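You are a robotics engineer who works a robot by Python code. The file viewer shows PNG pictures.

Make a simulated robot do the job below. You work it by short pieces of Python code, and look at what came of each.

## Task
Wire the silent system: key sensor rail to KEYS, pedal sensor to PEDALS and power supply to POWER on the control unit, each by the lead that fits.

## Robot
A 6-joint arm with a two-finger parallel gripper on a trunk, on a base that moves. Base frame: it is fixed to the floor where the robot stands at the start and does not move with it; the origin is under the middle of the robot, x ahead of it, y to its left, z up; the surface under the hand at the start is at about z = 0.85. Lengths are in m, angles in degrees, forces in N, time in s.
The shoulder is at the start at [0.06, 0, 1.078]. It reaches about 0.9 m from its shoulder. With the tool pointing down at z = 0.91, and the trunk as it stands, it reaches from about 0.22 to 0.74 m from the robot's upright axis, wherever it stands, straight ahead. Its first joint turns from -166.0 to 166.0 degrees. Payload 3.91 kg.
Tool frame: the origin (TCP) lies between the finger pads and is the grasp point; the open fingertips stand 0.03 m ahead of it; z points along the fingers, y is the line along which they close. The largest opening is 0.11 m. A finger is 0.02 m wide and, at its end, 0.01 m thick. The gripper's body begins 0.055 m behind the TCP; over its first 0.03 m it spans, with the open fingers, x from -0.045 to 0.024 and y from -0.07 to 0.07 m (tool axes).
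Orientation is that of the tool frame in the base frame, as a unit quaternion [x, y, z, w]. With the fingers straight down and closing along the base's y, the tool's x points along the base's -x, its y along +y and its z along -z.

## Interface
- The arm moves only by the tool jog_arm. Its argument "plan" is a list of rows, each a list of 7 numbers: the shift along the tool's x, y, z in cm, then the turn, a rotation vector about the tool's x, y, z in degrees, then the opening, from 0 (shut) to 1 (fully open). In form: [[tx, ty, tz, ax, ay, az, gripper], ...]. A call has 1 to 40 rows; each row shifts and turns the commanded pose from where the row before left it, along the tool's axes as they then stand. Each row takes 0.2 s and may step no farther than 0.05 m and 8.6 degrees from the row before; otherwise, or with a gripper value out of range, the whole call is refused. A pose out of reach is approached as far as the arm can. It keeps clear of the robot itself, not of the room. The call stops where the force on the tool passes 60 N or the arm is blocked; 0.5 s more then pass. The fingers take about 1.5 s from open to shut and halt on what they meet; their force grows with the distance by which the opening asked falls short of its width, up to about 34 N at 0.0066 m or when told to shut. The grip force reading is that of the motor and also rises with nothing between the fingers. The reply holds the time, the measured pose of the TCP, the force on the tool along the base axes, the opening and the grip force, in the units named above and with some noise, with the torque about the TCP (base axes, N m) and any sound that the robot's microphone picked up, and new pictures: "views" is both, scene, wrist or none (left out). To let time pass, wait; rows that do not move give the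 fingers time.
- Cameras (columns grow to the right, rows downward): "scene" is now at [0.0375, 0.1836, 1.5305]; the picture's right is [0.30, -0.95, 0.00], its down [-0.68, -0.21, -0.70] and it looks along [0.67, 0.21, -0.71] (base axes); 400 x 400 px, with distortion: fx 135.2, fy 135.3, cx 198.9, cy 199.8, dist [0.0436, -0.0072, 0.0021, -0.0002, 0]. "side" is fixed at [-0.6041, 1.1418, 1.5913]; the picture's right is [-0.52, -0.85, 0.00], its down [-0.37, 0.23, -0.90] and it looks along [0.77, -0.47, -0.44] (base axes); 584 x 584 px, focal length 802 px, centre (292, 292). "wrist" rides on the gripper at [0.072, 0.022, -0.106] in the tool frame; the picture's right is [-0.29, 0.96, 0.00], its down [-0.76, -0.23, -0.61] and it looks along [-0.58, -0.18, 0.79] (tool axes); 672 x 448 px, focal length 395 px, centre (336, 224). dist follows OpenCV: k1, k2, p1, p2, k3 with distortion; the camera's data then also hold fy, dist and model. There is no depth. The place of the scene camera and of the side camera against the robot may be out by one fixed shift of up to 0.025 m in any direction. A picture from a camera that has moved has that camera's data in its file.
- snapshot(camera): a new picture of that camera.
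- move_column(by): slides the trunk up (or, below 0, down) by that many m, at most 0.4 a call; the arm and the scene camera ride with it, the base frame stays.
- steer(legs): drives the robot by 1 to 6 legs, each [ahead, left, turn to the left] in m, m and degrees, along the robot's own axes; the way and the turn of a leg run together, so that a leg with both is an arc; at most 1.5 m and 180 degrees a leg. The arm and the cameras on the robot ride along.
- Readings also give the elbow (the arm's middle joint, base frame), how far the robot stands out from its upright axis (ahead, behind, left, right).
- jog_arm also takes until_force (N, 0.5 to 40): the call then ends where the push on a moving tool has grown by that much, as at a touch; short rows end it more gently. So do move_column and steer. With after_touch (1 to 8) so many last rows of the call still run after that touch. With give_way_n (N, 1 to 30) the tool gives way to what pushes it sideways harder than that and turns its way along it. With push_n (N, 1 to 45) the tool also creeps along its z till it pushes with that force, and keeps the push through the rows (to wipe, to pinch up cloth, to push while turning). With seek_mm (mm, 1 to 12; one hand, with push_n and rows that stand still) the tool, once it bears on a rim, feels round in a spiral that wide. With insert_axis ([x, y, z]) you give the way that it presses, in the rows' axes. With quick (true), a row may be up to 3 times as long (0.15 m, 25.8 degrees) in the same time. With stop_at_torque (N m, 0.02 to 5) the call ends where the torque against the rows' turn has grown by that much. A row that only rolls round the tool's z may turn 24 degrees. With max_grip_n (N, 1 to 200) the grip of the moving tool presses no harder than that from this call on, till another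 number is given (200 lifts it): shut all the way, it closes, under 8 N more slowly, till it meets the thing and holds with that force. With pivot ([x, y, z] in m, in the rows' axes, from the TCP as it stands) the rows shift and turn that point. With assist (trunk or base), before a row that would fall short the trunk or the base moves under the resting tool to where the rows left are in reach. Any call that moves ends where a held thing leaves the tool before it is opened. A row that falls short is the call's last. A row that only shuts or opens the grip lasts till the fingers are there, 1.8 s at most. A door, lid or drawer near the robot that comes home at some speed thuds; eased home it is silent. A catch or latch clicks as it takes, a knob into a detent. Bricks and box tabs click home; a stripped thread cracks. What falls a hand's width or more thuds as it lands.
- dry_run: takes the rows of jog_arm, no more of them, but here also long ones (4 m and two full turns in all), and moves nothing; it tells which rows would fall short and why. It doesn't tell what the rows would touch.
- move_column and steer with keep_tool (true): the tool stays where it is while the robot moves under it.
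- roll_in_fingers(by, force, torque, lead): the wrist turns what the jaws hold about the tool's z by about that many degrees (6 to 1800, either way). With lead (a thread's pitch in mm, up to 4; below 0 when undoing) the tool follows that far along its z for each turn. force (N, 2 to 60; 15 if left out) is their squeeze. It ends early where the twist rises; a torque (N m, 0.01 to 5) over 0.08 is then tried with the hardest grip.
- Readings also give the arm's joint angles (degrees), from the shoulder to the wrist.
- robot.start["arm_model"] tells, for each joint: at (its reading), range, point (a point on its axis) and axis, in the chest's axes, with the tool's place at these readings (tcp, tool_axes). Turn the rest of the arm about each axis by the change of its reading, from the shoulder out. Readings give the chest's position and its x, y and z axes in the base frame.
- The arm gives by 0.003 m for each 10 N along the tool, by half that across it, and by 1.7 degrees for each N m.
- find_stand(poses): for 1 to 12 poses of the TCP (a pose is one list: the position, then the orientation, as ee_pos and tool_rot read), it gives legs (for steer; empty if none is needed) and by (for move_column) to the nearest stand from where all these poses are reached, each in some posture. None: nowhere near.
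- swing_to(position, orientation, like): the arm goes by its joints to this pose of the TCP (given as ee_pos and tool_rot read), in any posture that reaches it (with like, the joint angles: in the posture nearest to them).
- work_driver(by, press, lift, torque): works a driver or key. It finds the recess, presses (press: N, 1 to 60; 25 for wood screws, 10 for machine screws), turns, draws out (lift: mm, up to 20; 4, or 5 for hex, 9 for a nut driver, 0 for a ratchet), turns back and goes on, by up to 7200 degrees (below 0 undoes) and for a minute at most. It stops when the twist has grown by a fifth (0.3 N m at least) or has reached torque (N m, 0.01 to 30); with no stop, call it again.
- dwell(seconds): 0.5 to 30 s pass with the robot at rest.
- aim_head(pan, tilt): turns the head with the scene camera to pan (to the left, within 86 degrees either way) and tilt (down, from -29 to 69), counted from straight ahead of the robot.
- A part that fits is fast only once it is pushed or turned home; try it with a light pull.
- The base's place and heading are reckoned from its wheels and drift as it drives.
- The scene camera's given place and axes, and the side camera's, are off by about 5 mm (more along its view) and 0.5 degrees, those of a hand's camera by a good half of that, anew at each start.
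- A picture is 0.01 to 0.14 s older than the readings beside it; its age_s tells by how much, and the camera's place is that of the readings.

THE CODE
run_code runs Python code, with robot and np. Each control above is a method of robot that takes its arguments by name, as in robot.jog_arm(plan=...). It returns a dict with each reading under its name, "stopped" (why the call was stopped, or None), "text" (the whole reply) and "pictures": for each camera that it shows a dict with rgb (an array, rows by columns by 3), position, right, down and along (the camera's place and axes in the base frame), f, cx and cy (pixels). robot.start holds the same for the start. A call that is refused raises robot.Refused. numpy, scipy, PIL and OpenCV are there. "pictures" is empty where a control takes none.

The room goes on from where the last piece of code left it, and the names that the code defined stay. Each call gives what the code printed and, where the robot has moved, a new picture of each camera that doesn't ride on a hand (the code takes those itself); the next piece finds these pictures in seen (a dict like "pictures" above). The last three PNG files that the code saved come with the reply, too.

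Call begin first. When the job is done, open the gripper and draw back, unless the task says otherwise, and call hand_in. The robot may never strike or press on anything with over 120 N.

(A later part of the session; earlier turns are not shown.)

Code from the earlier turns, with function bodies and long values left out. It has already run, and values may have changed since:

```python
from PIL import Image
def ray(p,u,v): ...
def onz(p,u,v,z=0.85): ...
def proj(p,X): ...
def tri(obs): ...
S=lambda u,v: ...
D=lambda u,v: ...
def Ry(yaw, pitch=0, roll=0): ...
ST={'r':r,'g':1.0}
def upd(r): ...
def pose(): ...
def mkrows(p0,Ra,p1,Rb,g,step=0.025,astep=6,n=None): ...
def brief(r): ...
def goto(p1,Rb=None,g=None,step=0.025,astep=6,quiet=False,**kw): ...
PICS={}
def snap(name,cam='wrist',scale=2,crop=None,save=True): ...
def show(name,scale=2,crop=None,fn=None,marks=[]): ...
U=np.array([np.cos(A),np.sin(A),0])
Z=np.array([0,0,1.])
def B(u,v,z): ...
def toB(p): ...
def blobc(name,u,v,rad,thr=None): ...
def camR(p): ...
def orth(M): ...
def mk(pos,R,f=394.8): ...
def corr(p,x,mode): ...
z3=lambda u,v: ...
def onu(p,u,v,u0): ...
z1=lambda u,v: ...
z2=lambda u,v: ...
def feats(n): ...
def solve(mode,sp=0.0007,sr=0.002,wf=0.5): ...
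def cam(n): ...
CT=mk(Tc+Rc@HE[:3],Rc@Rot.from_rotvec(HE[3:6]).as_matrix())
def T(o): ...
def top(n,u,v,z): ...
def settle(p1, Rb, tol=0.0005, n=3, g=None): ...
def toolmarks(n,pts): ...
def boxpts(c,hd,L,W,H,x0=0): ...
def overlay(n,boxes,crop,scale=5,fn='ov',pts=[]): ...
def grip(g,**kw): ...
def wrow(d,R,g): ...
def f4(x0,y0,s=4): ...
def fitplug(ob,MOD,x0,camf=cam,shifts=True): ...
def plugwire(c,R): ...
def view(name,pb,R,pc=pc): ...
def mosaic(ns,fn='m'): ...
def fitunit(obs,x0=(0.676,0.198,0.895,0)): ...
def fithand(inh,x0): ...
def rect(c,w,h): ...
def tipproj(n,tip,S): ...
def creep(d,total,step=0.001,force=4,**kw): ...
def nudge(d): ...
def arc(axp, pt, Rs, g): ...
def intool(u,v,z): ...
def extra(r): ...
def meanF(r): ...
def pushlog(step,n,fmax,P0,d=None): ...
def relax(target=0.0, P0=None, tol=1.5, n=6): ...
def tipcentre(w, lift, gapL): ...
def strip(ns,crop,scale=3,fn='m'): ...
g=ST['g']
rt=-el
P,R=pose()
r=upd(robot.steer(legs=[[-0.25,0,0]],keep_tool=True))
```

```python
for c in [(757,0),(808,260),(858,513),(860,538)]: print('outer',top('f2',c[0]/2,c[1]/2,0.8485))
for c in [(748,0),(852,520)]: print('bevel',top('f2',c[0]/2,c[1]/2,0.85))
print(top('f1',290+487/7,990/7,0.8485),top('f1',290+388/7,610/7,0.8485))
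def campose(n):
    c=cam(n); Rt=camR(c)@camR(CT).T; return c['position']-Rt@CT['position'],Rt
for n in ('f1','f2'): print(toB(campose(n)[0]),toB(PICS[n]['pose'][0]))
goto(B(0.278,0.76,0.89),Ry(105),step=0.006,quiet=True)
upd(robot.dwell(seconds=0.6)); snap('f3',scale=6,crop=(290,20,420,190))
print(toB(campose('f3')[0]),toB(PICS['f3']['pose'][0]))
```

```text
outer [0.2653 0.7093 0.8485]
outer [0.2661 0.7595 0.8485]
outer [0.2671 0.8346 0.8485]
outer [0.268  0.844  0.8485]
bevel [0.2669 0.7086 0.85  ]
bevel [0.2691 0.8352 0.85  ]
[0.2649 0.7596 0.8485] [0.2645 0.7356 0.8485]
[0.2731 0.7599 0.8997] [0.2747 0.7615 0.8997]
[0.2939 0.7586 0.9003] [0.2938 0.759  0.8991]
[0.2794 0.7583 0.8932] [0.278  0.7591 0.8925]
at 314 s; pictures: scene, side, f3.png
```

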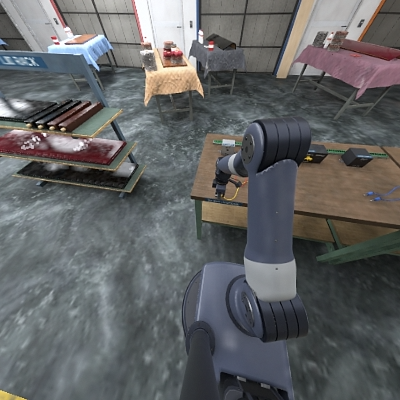

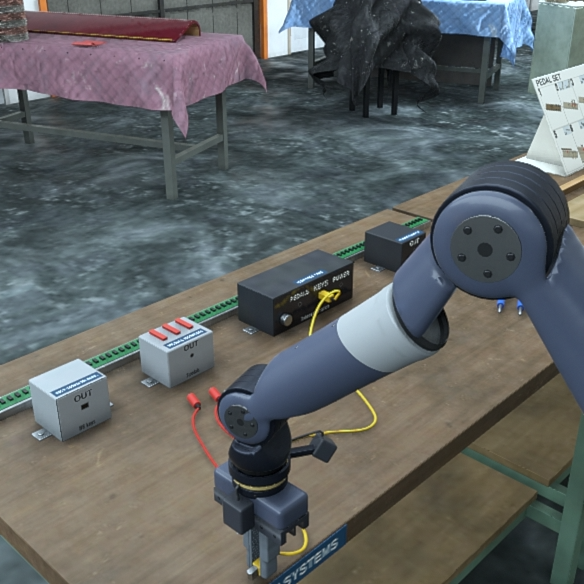

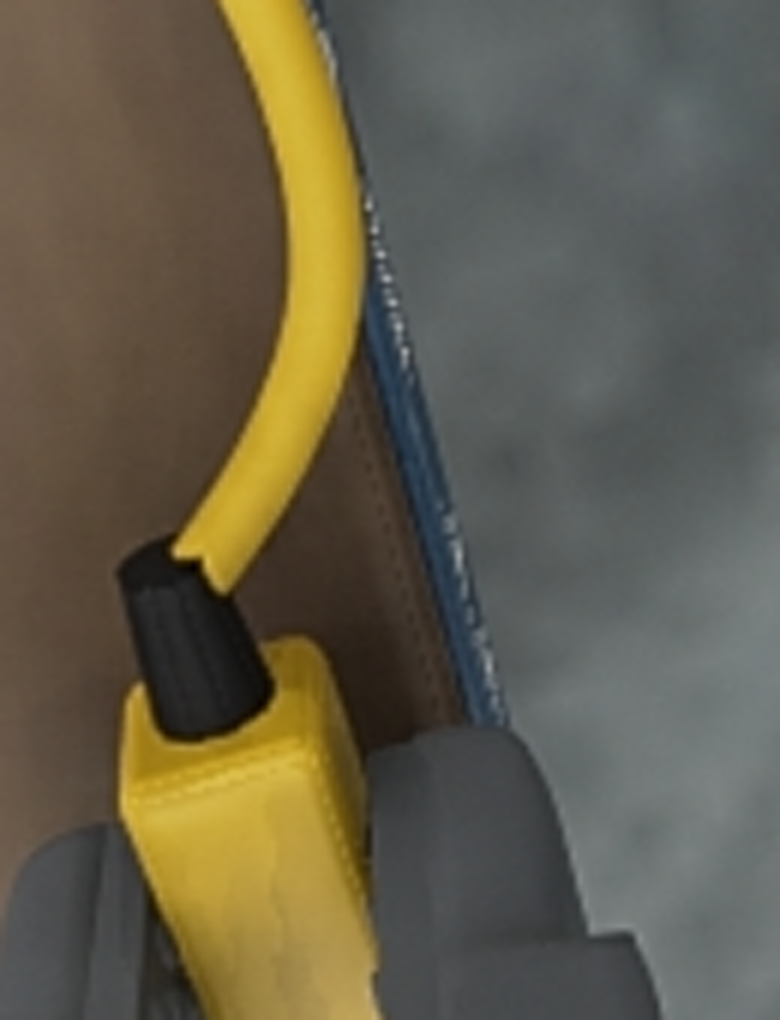

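```python
nudge(-0.0105*U)
upd(robot.dwell(seconds=0.5))
creep(-Z,0.012,step=0.001,force=2.5)
snap('f4',scale=6,crop=(270,20,420,190))
print(toB(campose('f4')[0]),toB(PICS['f4']['pose'][0]))
```

```text
stopped: stopped in row 11: the force on the tool changed by as much 
t 318.6 p [0.0557 0.8034 0.8831] yaw/roll/pitch [105.    0.1  -0.1] F [0.1, 0.0, 0.2] T [0.02, -0.03, 0.01] w 0.0122 gf 10.3 stop None
   > mean force: [0.06, 0.02, 0.28]
[0.2676 0.7592 0.8834] [0.2684 0.7593 0.8831]
at 319 s; pictures: scene, side, f4.png
```

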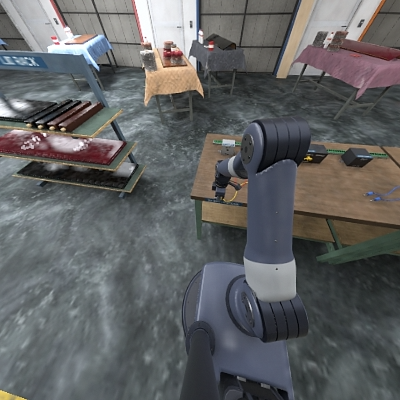

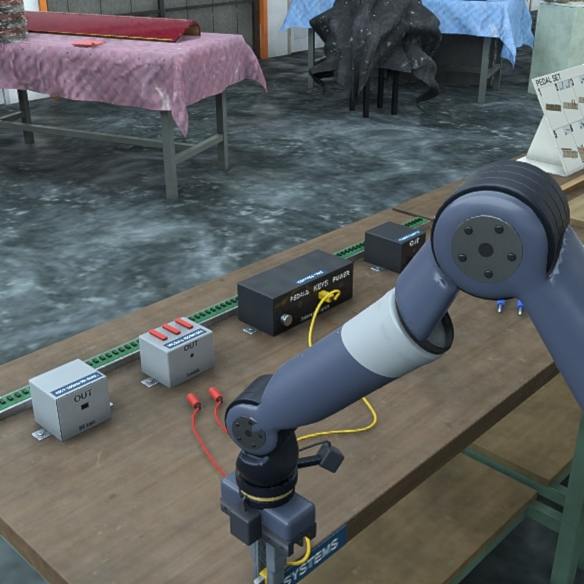

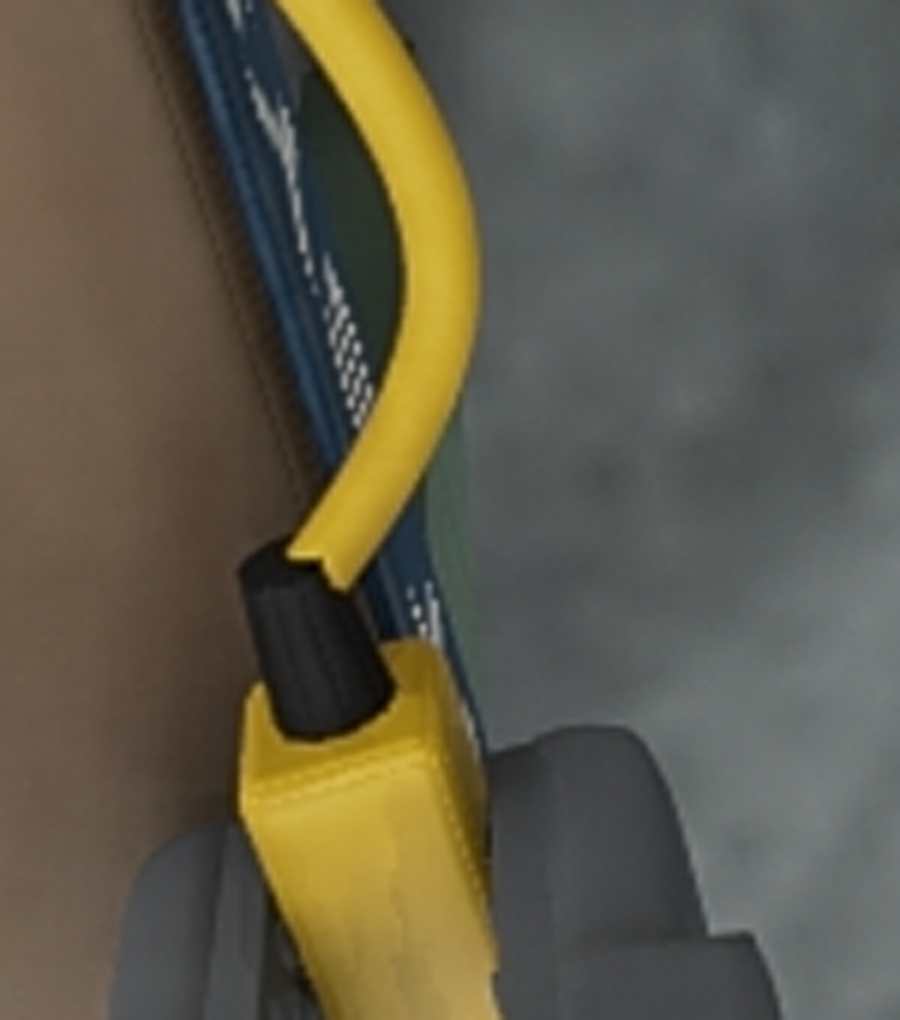

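```python
grip(0.016/0.11)
upd(robot.dwell(seconds=1))
snap('f5',scale=5,crop=(260,60,440,260))
```

```text
t 319.3 p [0.0545 0.8042 0.8832] yaw/roll/pitch [105.    0.1  -0.1] F [-0.4, 0.0, -0.1] T [0.03, 0.0, -0.03] w 0.0166 gf 0.1 stop None
   > mean force: [0.18, -0.06, -0.4]
   > joints allow a turn about the tool's z of: [240.0, -100.0]
at 320 s; pictures: scene, side, f5.png
```

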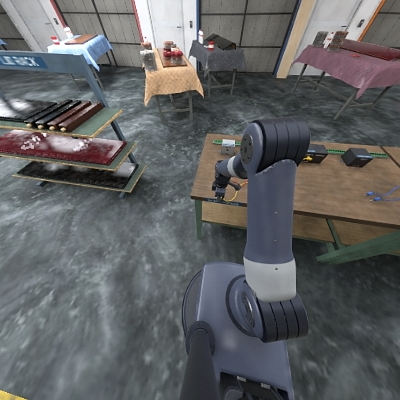

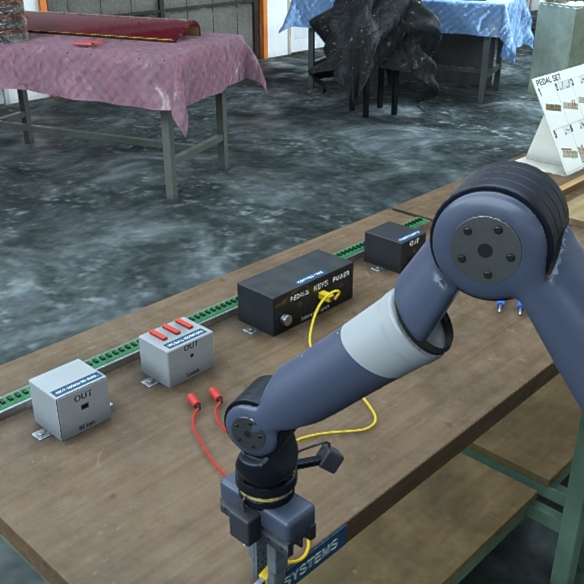

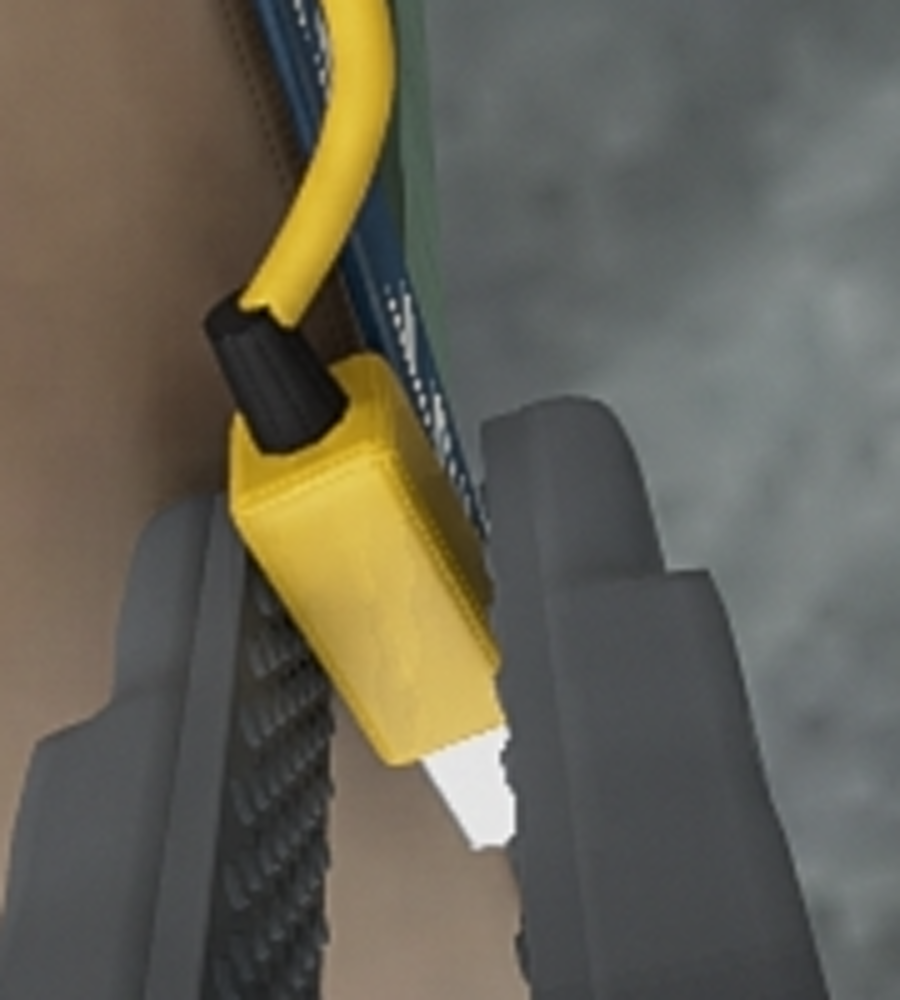

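```python
grip(0.0,max_grip_n=12)
goto(pose()[0]+0.006*Z+0.01*U,step=0.004,quiet=True)
goto(B(0.28,0.855,0.889),Ry(95),step=0.005,until_force=3)
upd(robot.dwell(seconds=0.6)); snap('f6')
r=upd(robot.aim_head(pan=20,tilt=50))
snap('s9','side',scale=2)
```

```text
t 321.5 p [0.0547 0.8044 0.884 ] yaw/roll/pitch [105.   -0.1  -0.1] F [0.5, 0.4, -0.6] T [-0.01, -0.03, 0.02] w 0.0127 gf 10.5 stop None
   > mean force: [0.13, 0.02, 0.2]
   > joints allow a turn about the tool's z of: [240.0, -100.0]
t 326.7 p [0.0431 0.8992 0.8904] yaw/roll/pitch [95.1  0.1 -0.2] F [-0.5, 0.4, -0.6] T [-0.01, -0.04, 0.01] w 0.0127 gf 10.5 stop None
   > joints allow a turn about the tool's z of: [220.0, -120.0]
at 328 s; pictures: scene, side, f6.png, s9.png
```

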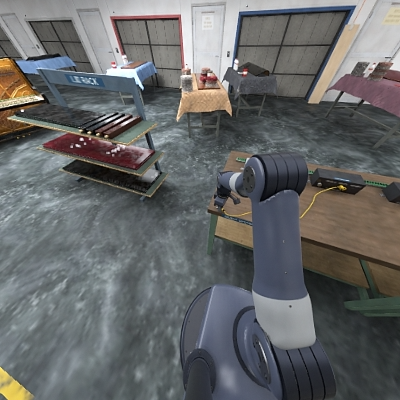

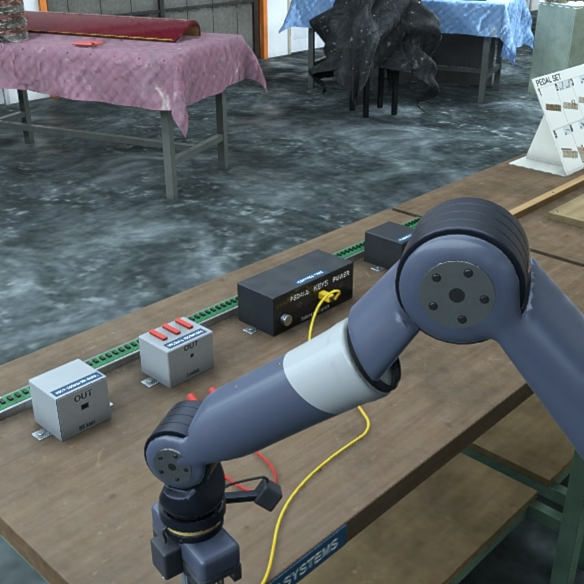

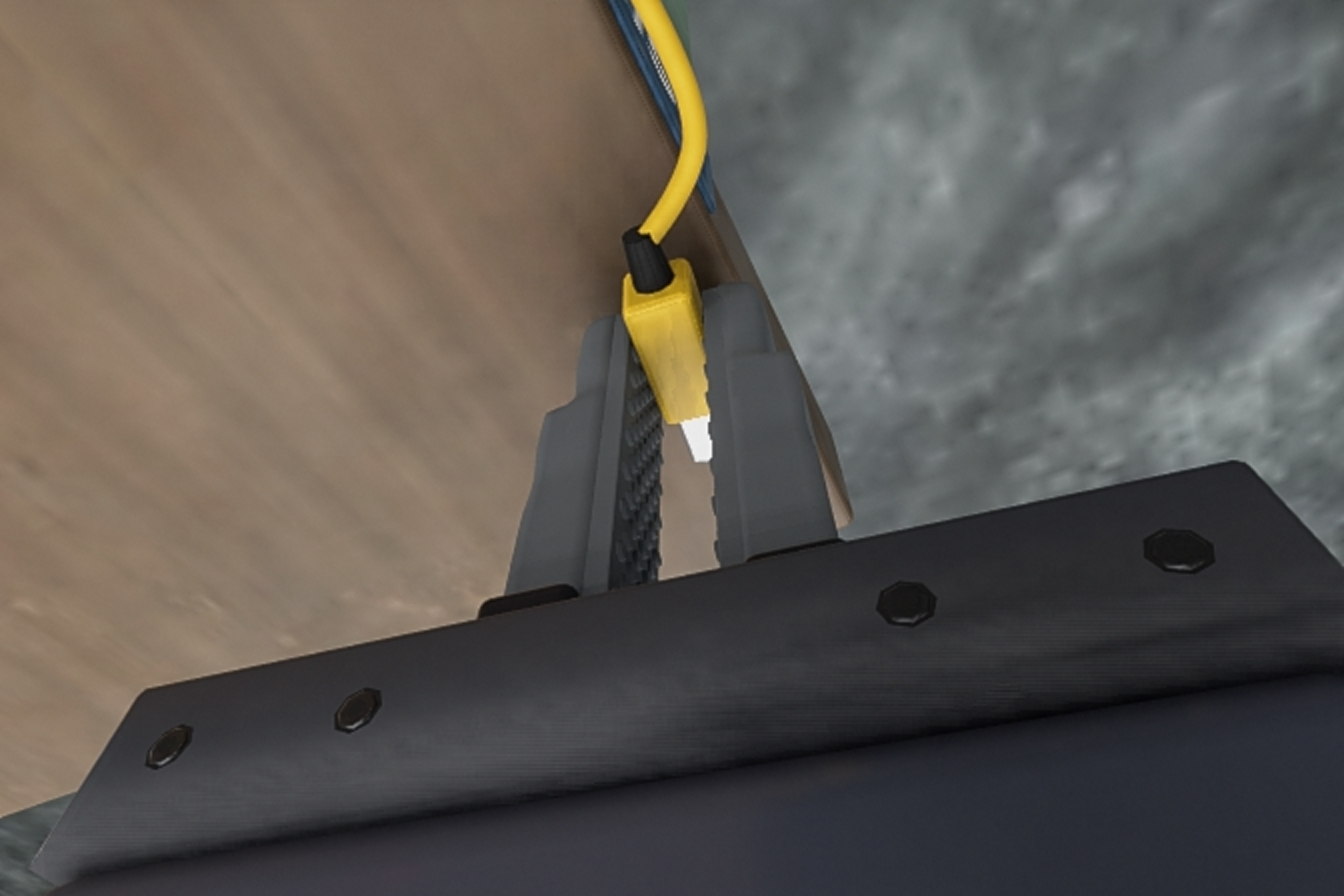

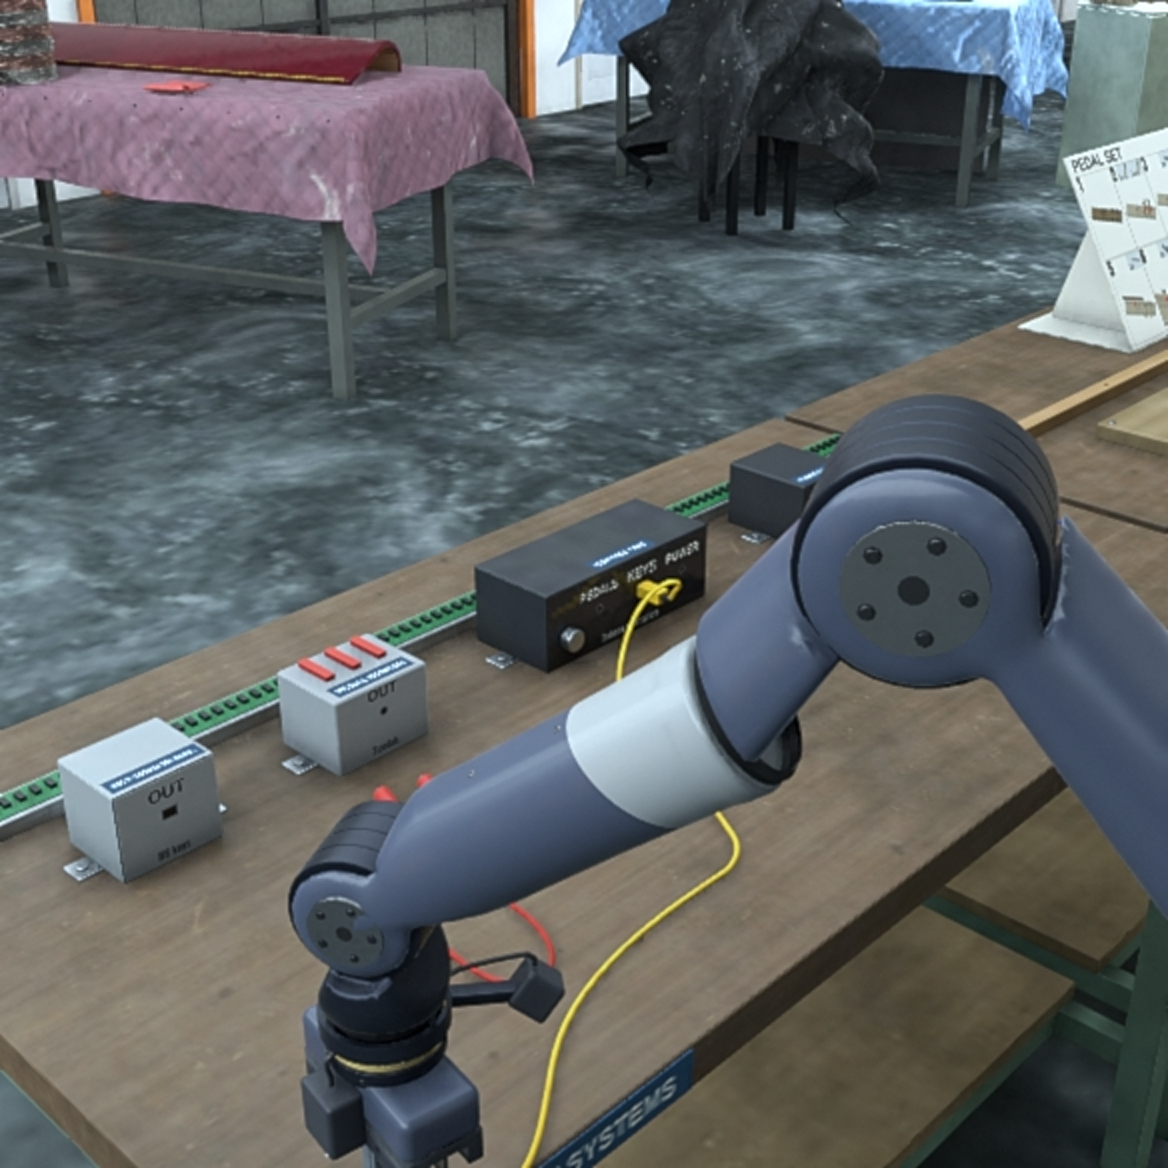

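```python
goto(B(0.2705,0.853,0.889),Ry(104.7),step=0.004,astep=4,quiet=True)
upd(robot.dwell(seconds=0.5))
creep(-Z,0.010,step=0.001,force=2.5)
snap('f7',scale=6,crop=(270,20,420,190))
print(toB(campose('f7')[0]),toB(PICS['f7']['pose'][0]))
```

```text
stopped: stopped in row 10: the force on the tool changed by as much 
t 333.1 p [0.0319 0.8935 0.8822] yaw/roll/pitch [104.5  -0.    0.2] F [0.8, 0.4, -0.5] T [0.0, 0.01, 0.01] w 0.0127 gf 10.4 stop None
   > mean force: [0.32, -0.09, 0.53]
[0.2705 0.8519 0.8827] [0.2695 0.8525 0.8822]
at 333 s; pictures: scene, side, f7.png
```

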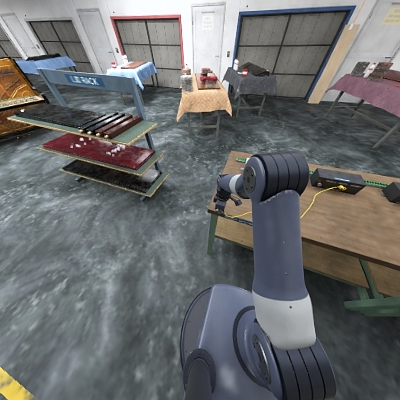

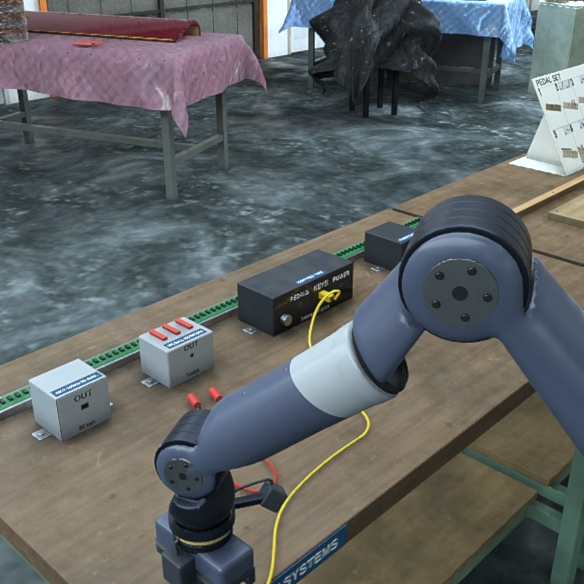

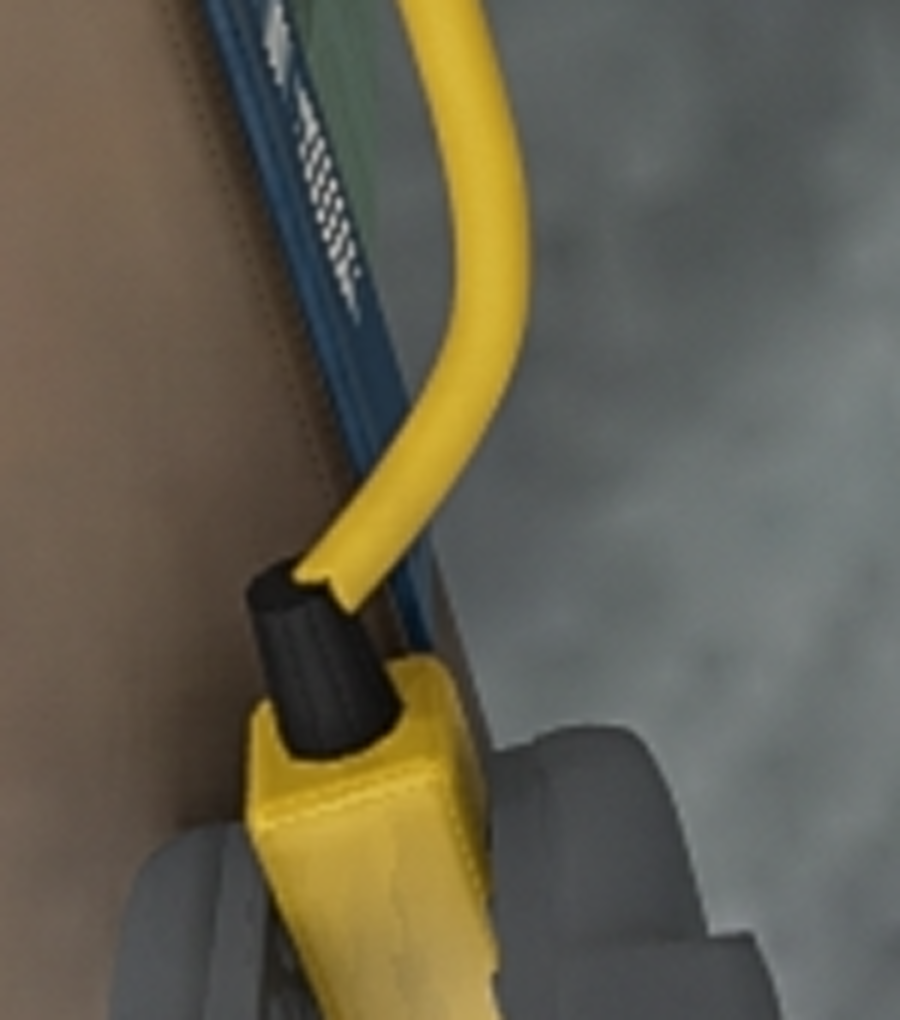

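```python
grip(0.0165/0.11)
upd(robot.dwell(seconds=1))
snap('f8',scale=5,crop=(260,60,440,260))
```

```text
t 334.1 p [0.033  0.8948 0.8822] yaw/roll/pitch [104.5  -0.    0.2] F [-0.3, 0.3, -0.9] T [0.02, -0.01, -0.02] w 0.0164 gf 0.1 stop None
   > mean force: [-0.08, -0.1, 0.0]
   > joints allow a turn about the tool's z of: [230.0, -110.0]
at 335 s; pictures: scene, side, f8.png
```

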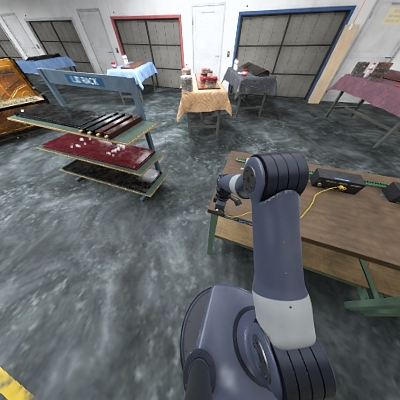

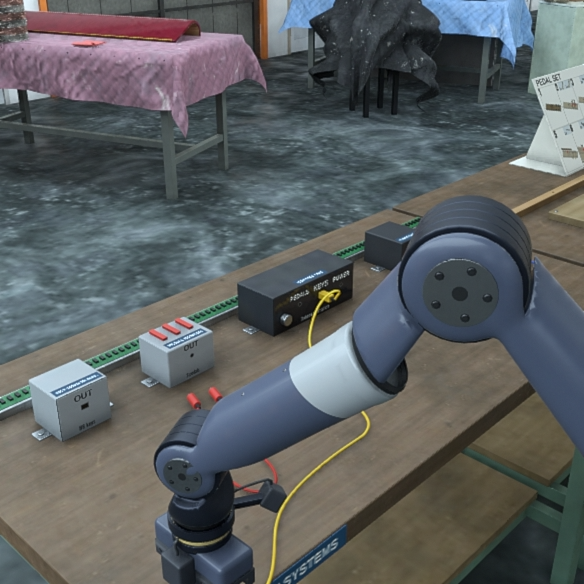

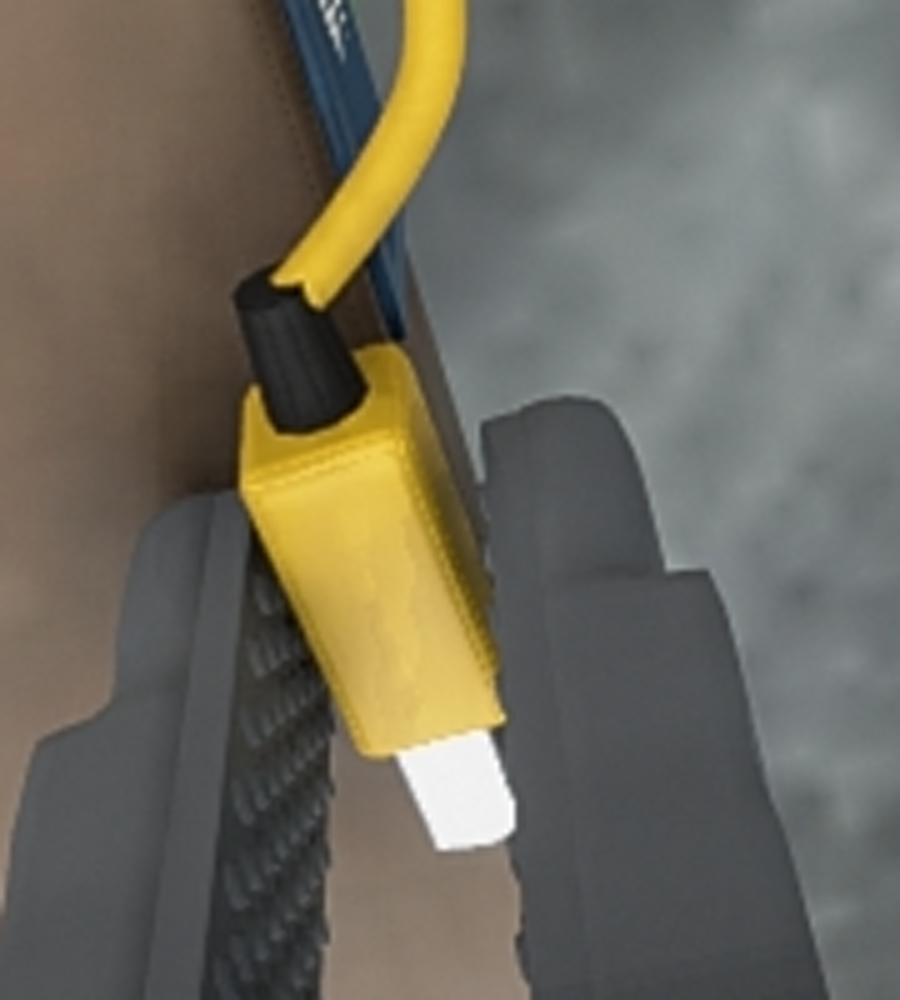

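```python
grip(0.021/0.11)
upd(robot.dwell(seconds=1))
snap('f9',save=False)
strip(['f8','f9'],(270,90,420,250),scale=5)
```

```text
t 336.1 p [0.0333 0.8945 0.8823] yaw/roll/pitch [104.5   0.1   0.1] F [-0.2, -0.6, 0.4] T [0.03, -0.03, 0.02] w 0.0217 gf 0.1 stop None
   > mean force: [0.08, 0.13, 0.12]
   > joints allow a turn about the tool's z of: [230.0, -110.0]
at 337 s; pictures: scene, side, m.png
```

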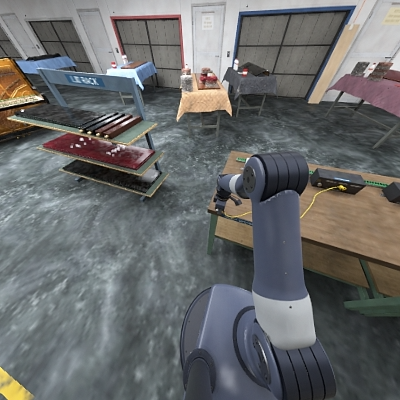

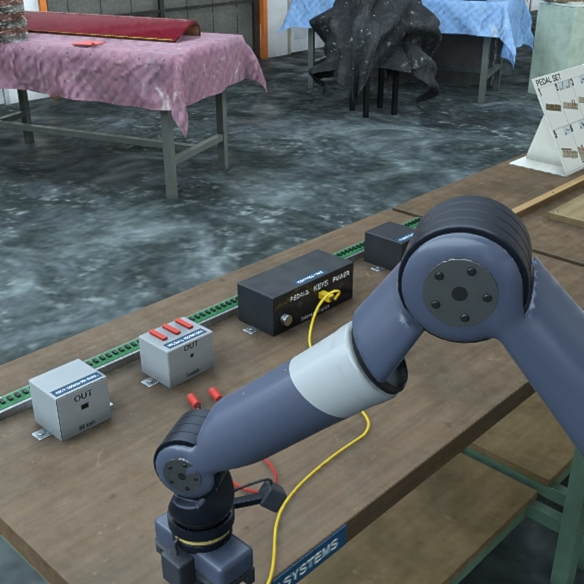

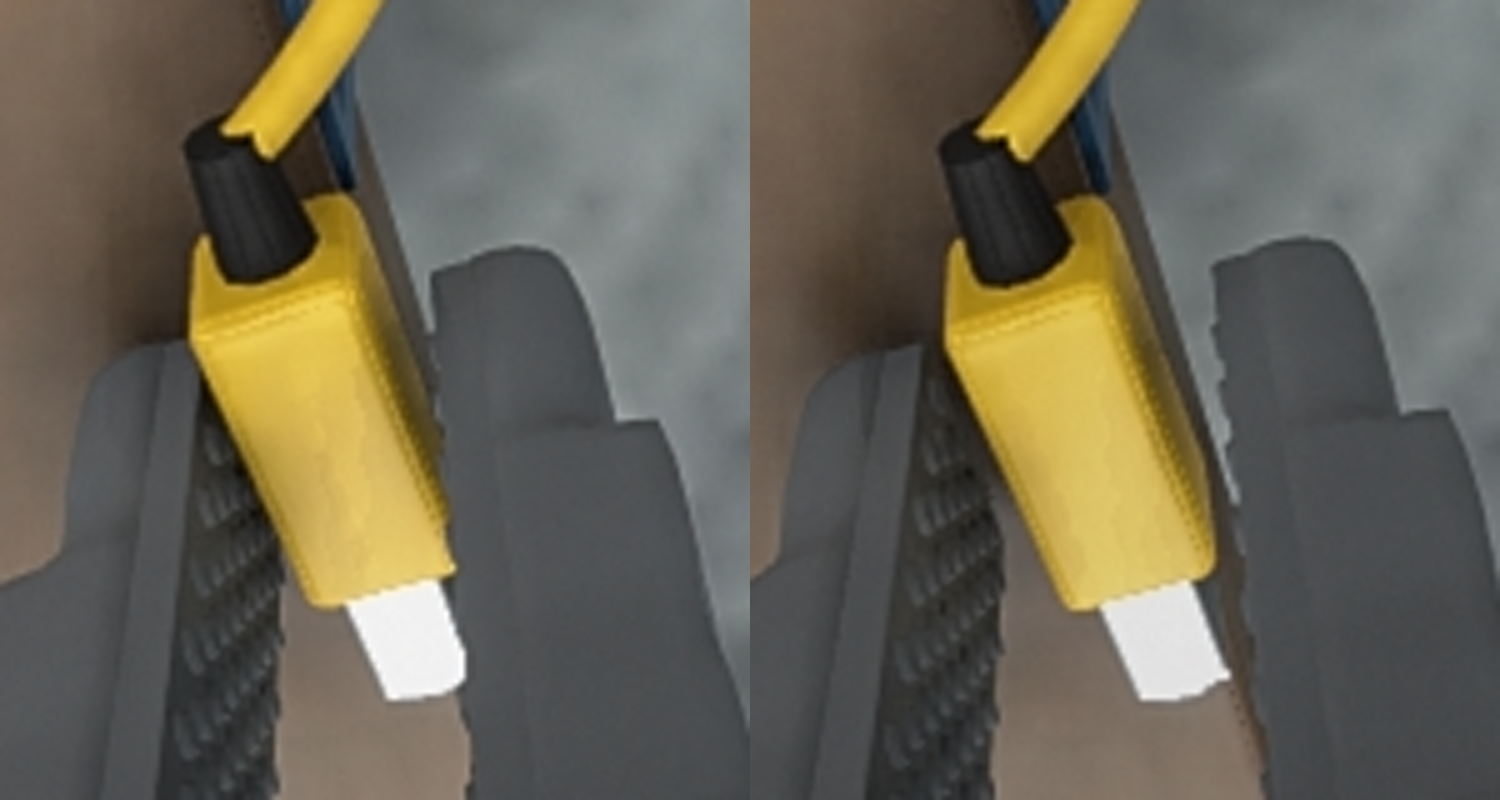

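```python
a=lambda u,v:(270+(u-750)/5,90+v/5)
Pp=np.array([top('f9',*a(*c),0.8637) for c in [(946,342),(1070,610),(1214,570),(1108,295)]]); dd=(Pp[1]+Pp[2]-Pp[0]-Pp[3])/2
print(Pp,Pp.mean(0),np.degrees(np.arctan2(dd[1],dd[0])))
print('edge',top('f9',*a(1097,190),0.8485),top('f9',*a(1035,0),0.8485),top('f9',*a(1260,740),0.8485))
print('cam pose',toB(campose('f9')[0]),'ee',toB(pose()[0]))
```

```text
[[0.2781 0.8375 0.8637]
 [0.2769 0.8622 0.8637]
 [0.2653 0.862  0.8637]
 [0.2662 0.8375 0.8637]] [0.2716 0.8498 0.8637] 92.36985068008656
edge [0.2665 0.8363 0.8485] [0.2664 0.8214 0.8485] [0.2683 0.8918 0.8485]
cam pose [0.2706 0.8517 0.883 ] ee [0.2711 0.8531 0.8824]
at 337 s; pictures: none, as the robot has not moved
```

```python
P,R=pose(); g=ST['g']
r=upd(robot.jog_arm(plan=[wrow(-0.001*U+0.0002*Z,R,g)]*5+[wrow(0*U,R,g)]*2)); brief(r)
snap('f10',save=False); print('cam pose',toB(campose('f10')[0]))
r=upd(robot.jog_arm(plan=[wrow(0.001*U,R,g)]*3+[wrow(0*U,R,g)]*3)); brief(r)
snap('f11',save=False); print('cam pose',toB(campose('f11')[0]))
strip(['f10','f11'],(270,90,420,250),scale=5)
```

```text
t 338.6 p [0.0264 0.8942 0.8838] yaw/roll/pitch [104.5   0.1   0.1] F [0.5, -0.3, 0.0] T [0.03, 0.04, -0.01] w 0.0217 gf 0.0 stop None
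   > mean force: [-0.22, 0.31, -0.12]
   > joints allow a turn about the tool's z of: [230.0, -110.0]
cam pose [0.266  0.8524 0.8845]
t 339.9 p [0.0294 0.8932 0.8827] yaw/roll/pitch [104.5   0.1   0.1] F [0.6, -0.2, -0.2] T [0.02, 0.01, 0.02] w 0.0217 gf 0.1 stop None
   > mean force: [-0.08, 0.27, -0.05]
   > joints allow a turn about the tool's z of: [230.0, -110.0]
cam pose [0.2687 0.8527 0.8828]
at 340 s; pictures: scene, side, m.png
```

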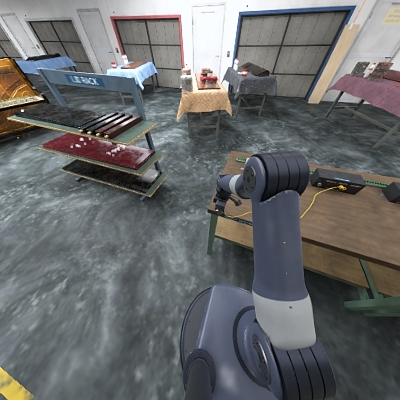

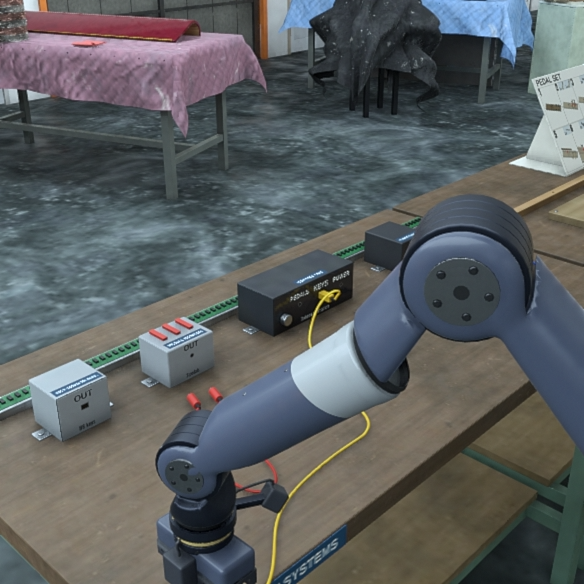

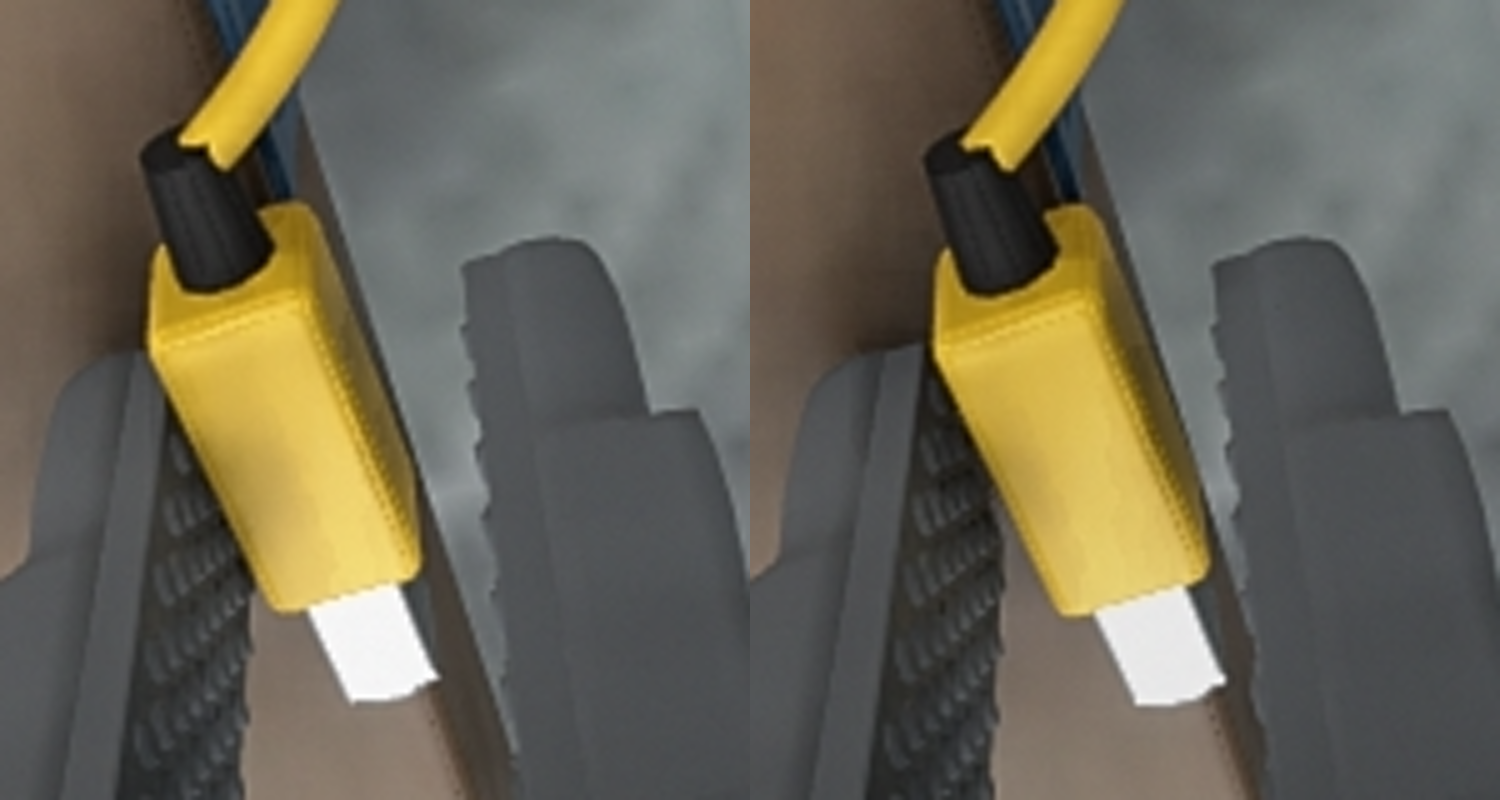

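```python
Pp=np.array([top('f11',*a(*c),0.8637) for c in [(934,350),(1064,617),(1210,575),(1097,305)]]); dd=(Pp[1]+Pp[2]-Pp[0]-Pp[3])/2
print(Pp.mean(0),np.degrees(np.arctan2(dd[1],dd[0])),'edge',top('f11',*a(1066,200),0.8485))
off=pose()[0]-campose('f11')[0]; print('ee-cam',toB(off))
Cc=B(Pp.mean(0)[0],Pp.mean(0)[1]-0.003,0.8571)
grip(0.026/0.11)
arc(Cc,np.array([0,0,0.0251]),[Ry(105,0,-t) for t in np.linspace(0,38,14)],0.026/0.11)
upd(robot.dwell(seconds=0.6))
snap('f12',scale=5,crop=(260,80,440,270))
Pc_,Rc_=campose('f12'); print('plug centre in tool (cam based)',Rc_.T@(Cc-Pc_),'ee',pose()[1].T@(Cc-pose()[0]))
```

```text
[0.2705 0.8511 0.8637] 93.3415383083691 edge [0.267  0.8373 0.8485]
ee-cam [-0.0017  0.0002 -0.0001]
t 340.9 p [0.0299 0.8933 0.8828] yaw/roll/pitch [104.5  -0.3   0.2] F [0.2, 0.2, -0.1] T [-0.01, 0.0, 0.0] w 0.0265 gf 0.1 stop None
   > mean force: [0.11, 0.09, -0.03]
   > joints allow a turn about the tool's z of: [230.0, -110.0]
t 344.1 p [0.0197 0.8859 0.8774] yaw/roll/pitch [104.6 -37.8   0.1] F [-0.1, -0.1, 0.0] T [0.0, 0.01, 0.01] w 0.0265 gf 0.0 stop None
   > joints allow a turn about the tool's z of: [140.0, -210.0]
plug centre in tool (cam based) [-0.0014  0.001   0.0257] ee [0.0002 0.001  0.0249]
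at 345 s; pictures: scene, side, f12.png
```

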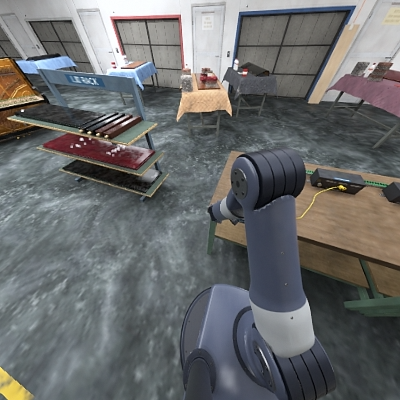

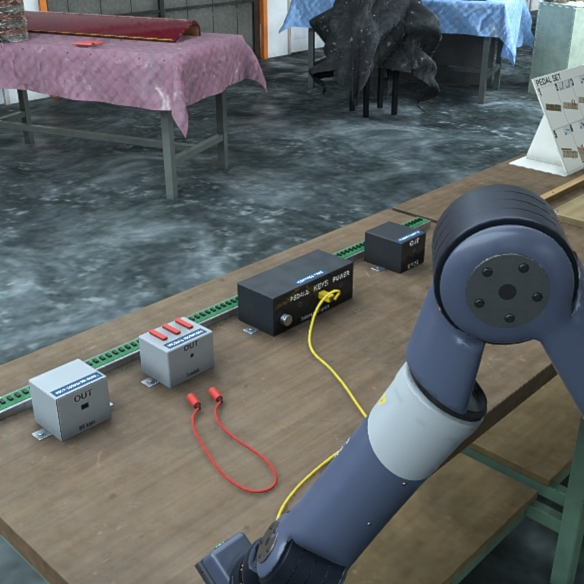

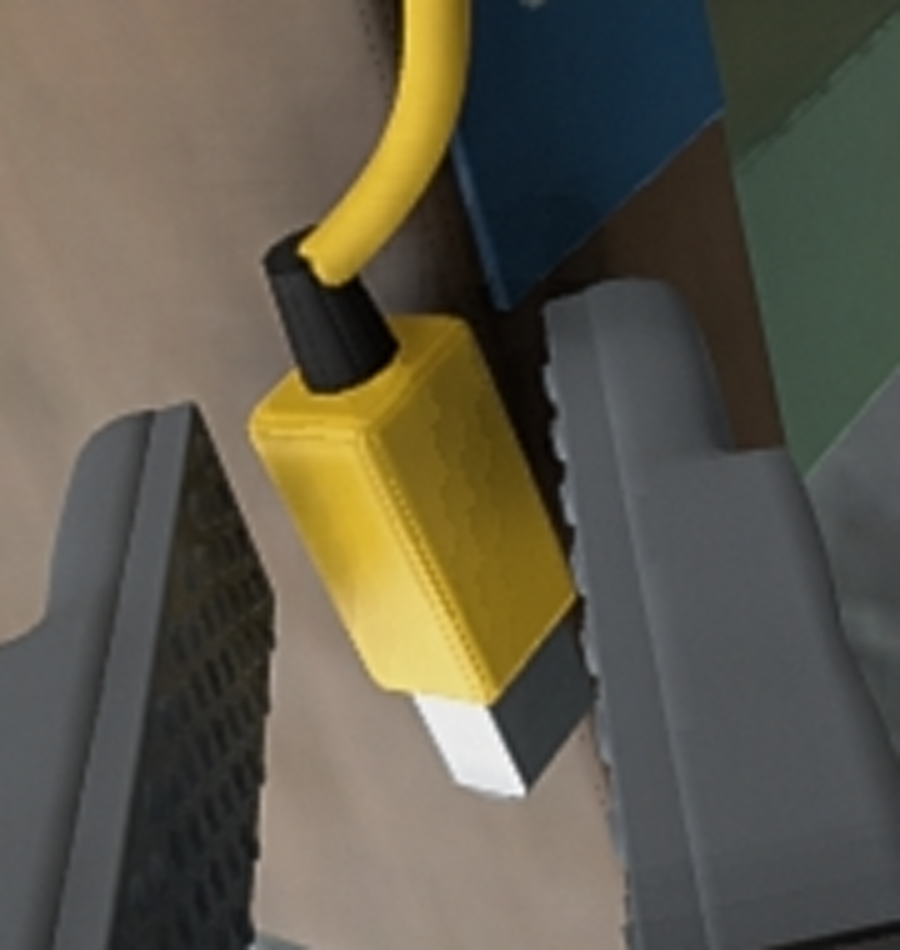

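```python
grip(0.0,max_grip_n=6)
r=upd(robot.dwell(seconds=0.8));brief(r)
snap('f13',save=False)
if r['grip_width']>0.0175:
    P,R=pose()
    r=upd(robot.jog_arm(plan=[wrow(0.001*Z-0.0002*U,R,0)]*3+[wrow(0.002*Z,R,0)]*3+[wrow(0.002*Z+0.003*U,R,0)]*5+[wrow(0*Z,R,0)]*3)); brief(r)
    snap('f14',save=False)
    strip(['f13','f14'],(280,100,420,260),scale=5)
else: show('f13',5,(260,80,440,270))
```

```text
t 346.1 p [0.0192 0.886  0.8784] yaw/roll/pitch [104.9 -37.7  -0.2] F [0.7, 0.5, 0.7] T [-0.01, -0.01, -0.02] w 0.0187 gf 5.0 stop None
   > mean force: [0.06, -0.06, 0.23]
   > joints allow a turn about the tool's z of: [140.0, -210.0]
t 346.9 p [0.0192 0.8859 0.8783] yaw/roll/pitch [104.9 -37.7  -0.2] F [-0.8, 0.8, 0.1] T [-0.01, 0.01, 0.01] w 0.0187 gf 4.5 stop None
   > mean force: [0.04, -0.25, -0.08]
t 349.8 p [0.0326 0.8897 0.897 ] yaw/roll/pitch [104.9 -37.7  -0.2] F [-1.1, 0.4, -0.3] T [-0.01, 0.04, -0.02] w 0.0187 gf 4.7 stop None
   > mean force: [0.21, 0.2, -0.17]
   > joints allow a turn about the tool's z of: [150.0, -190.0]
at 350 s; pictures: scene, side, m.png
```

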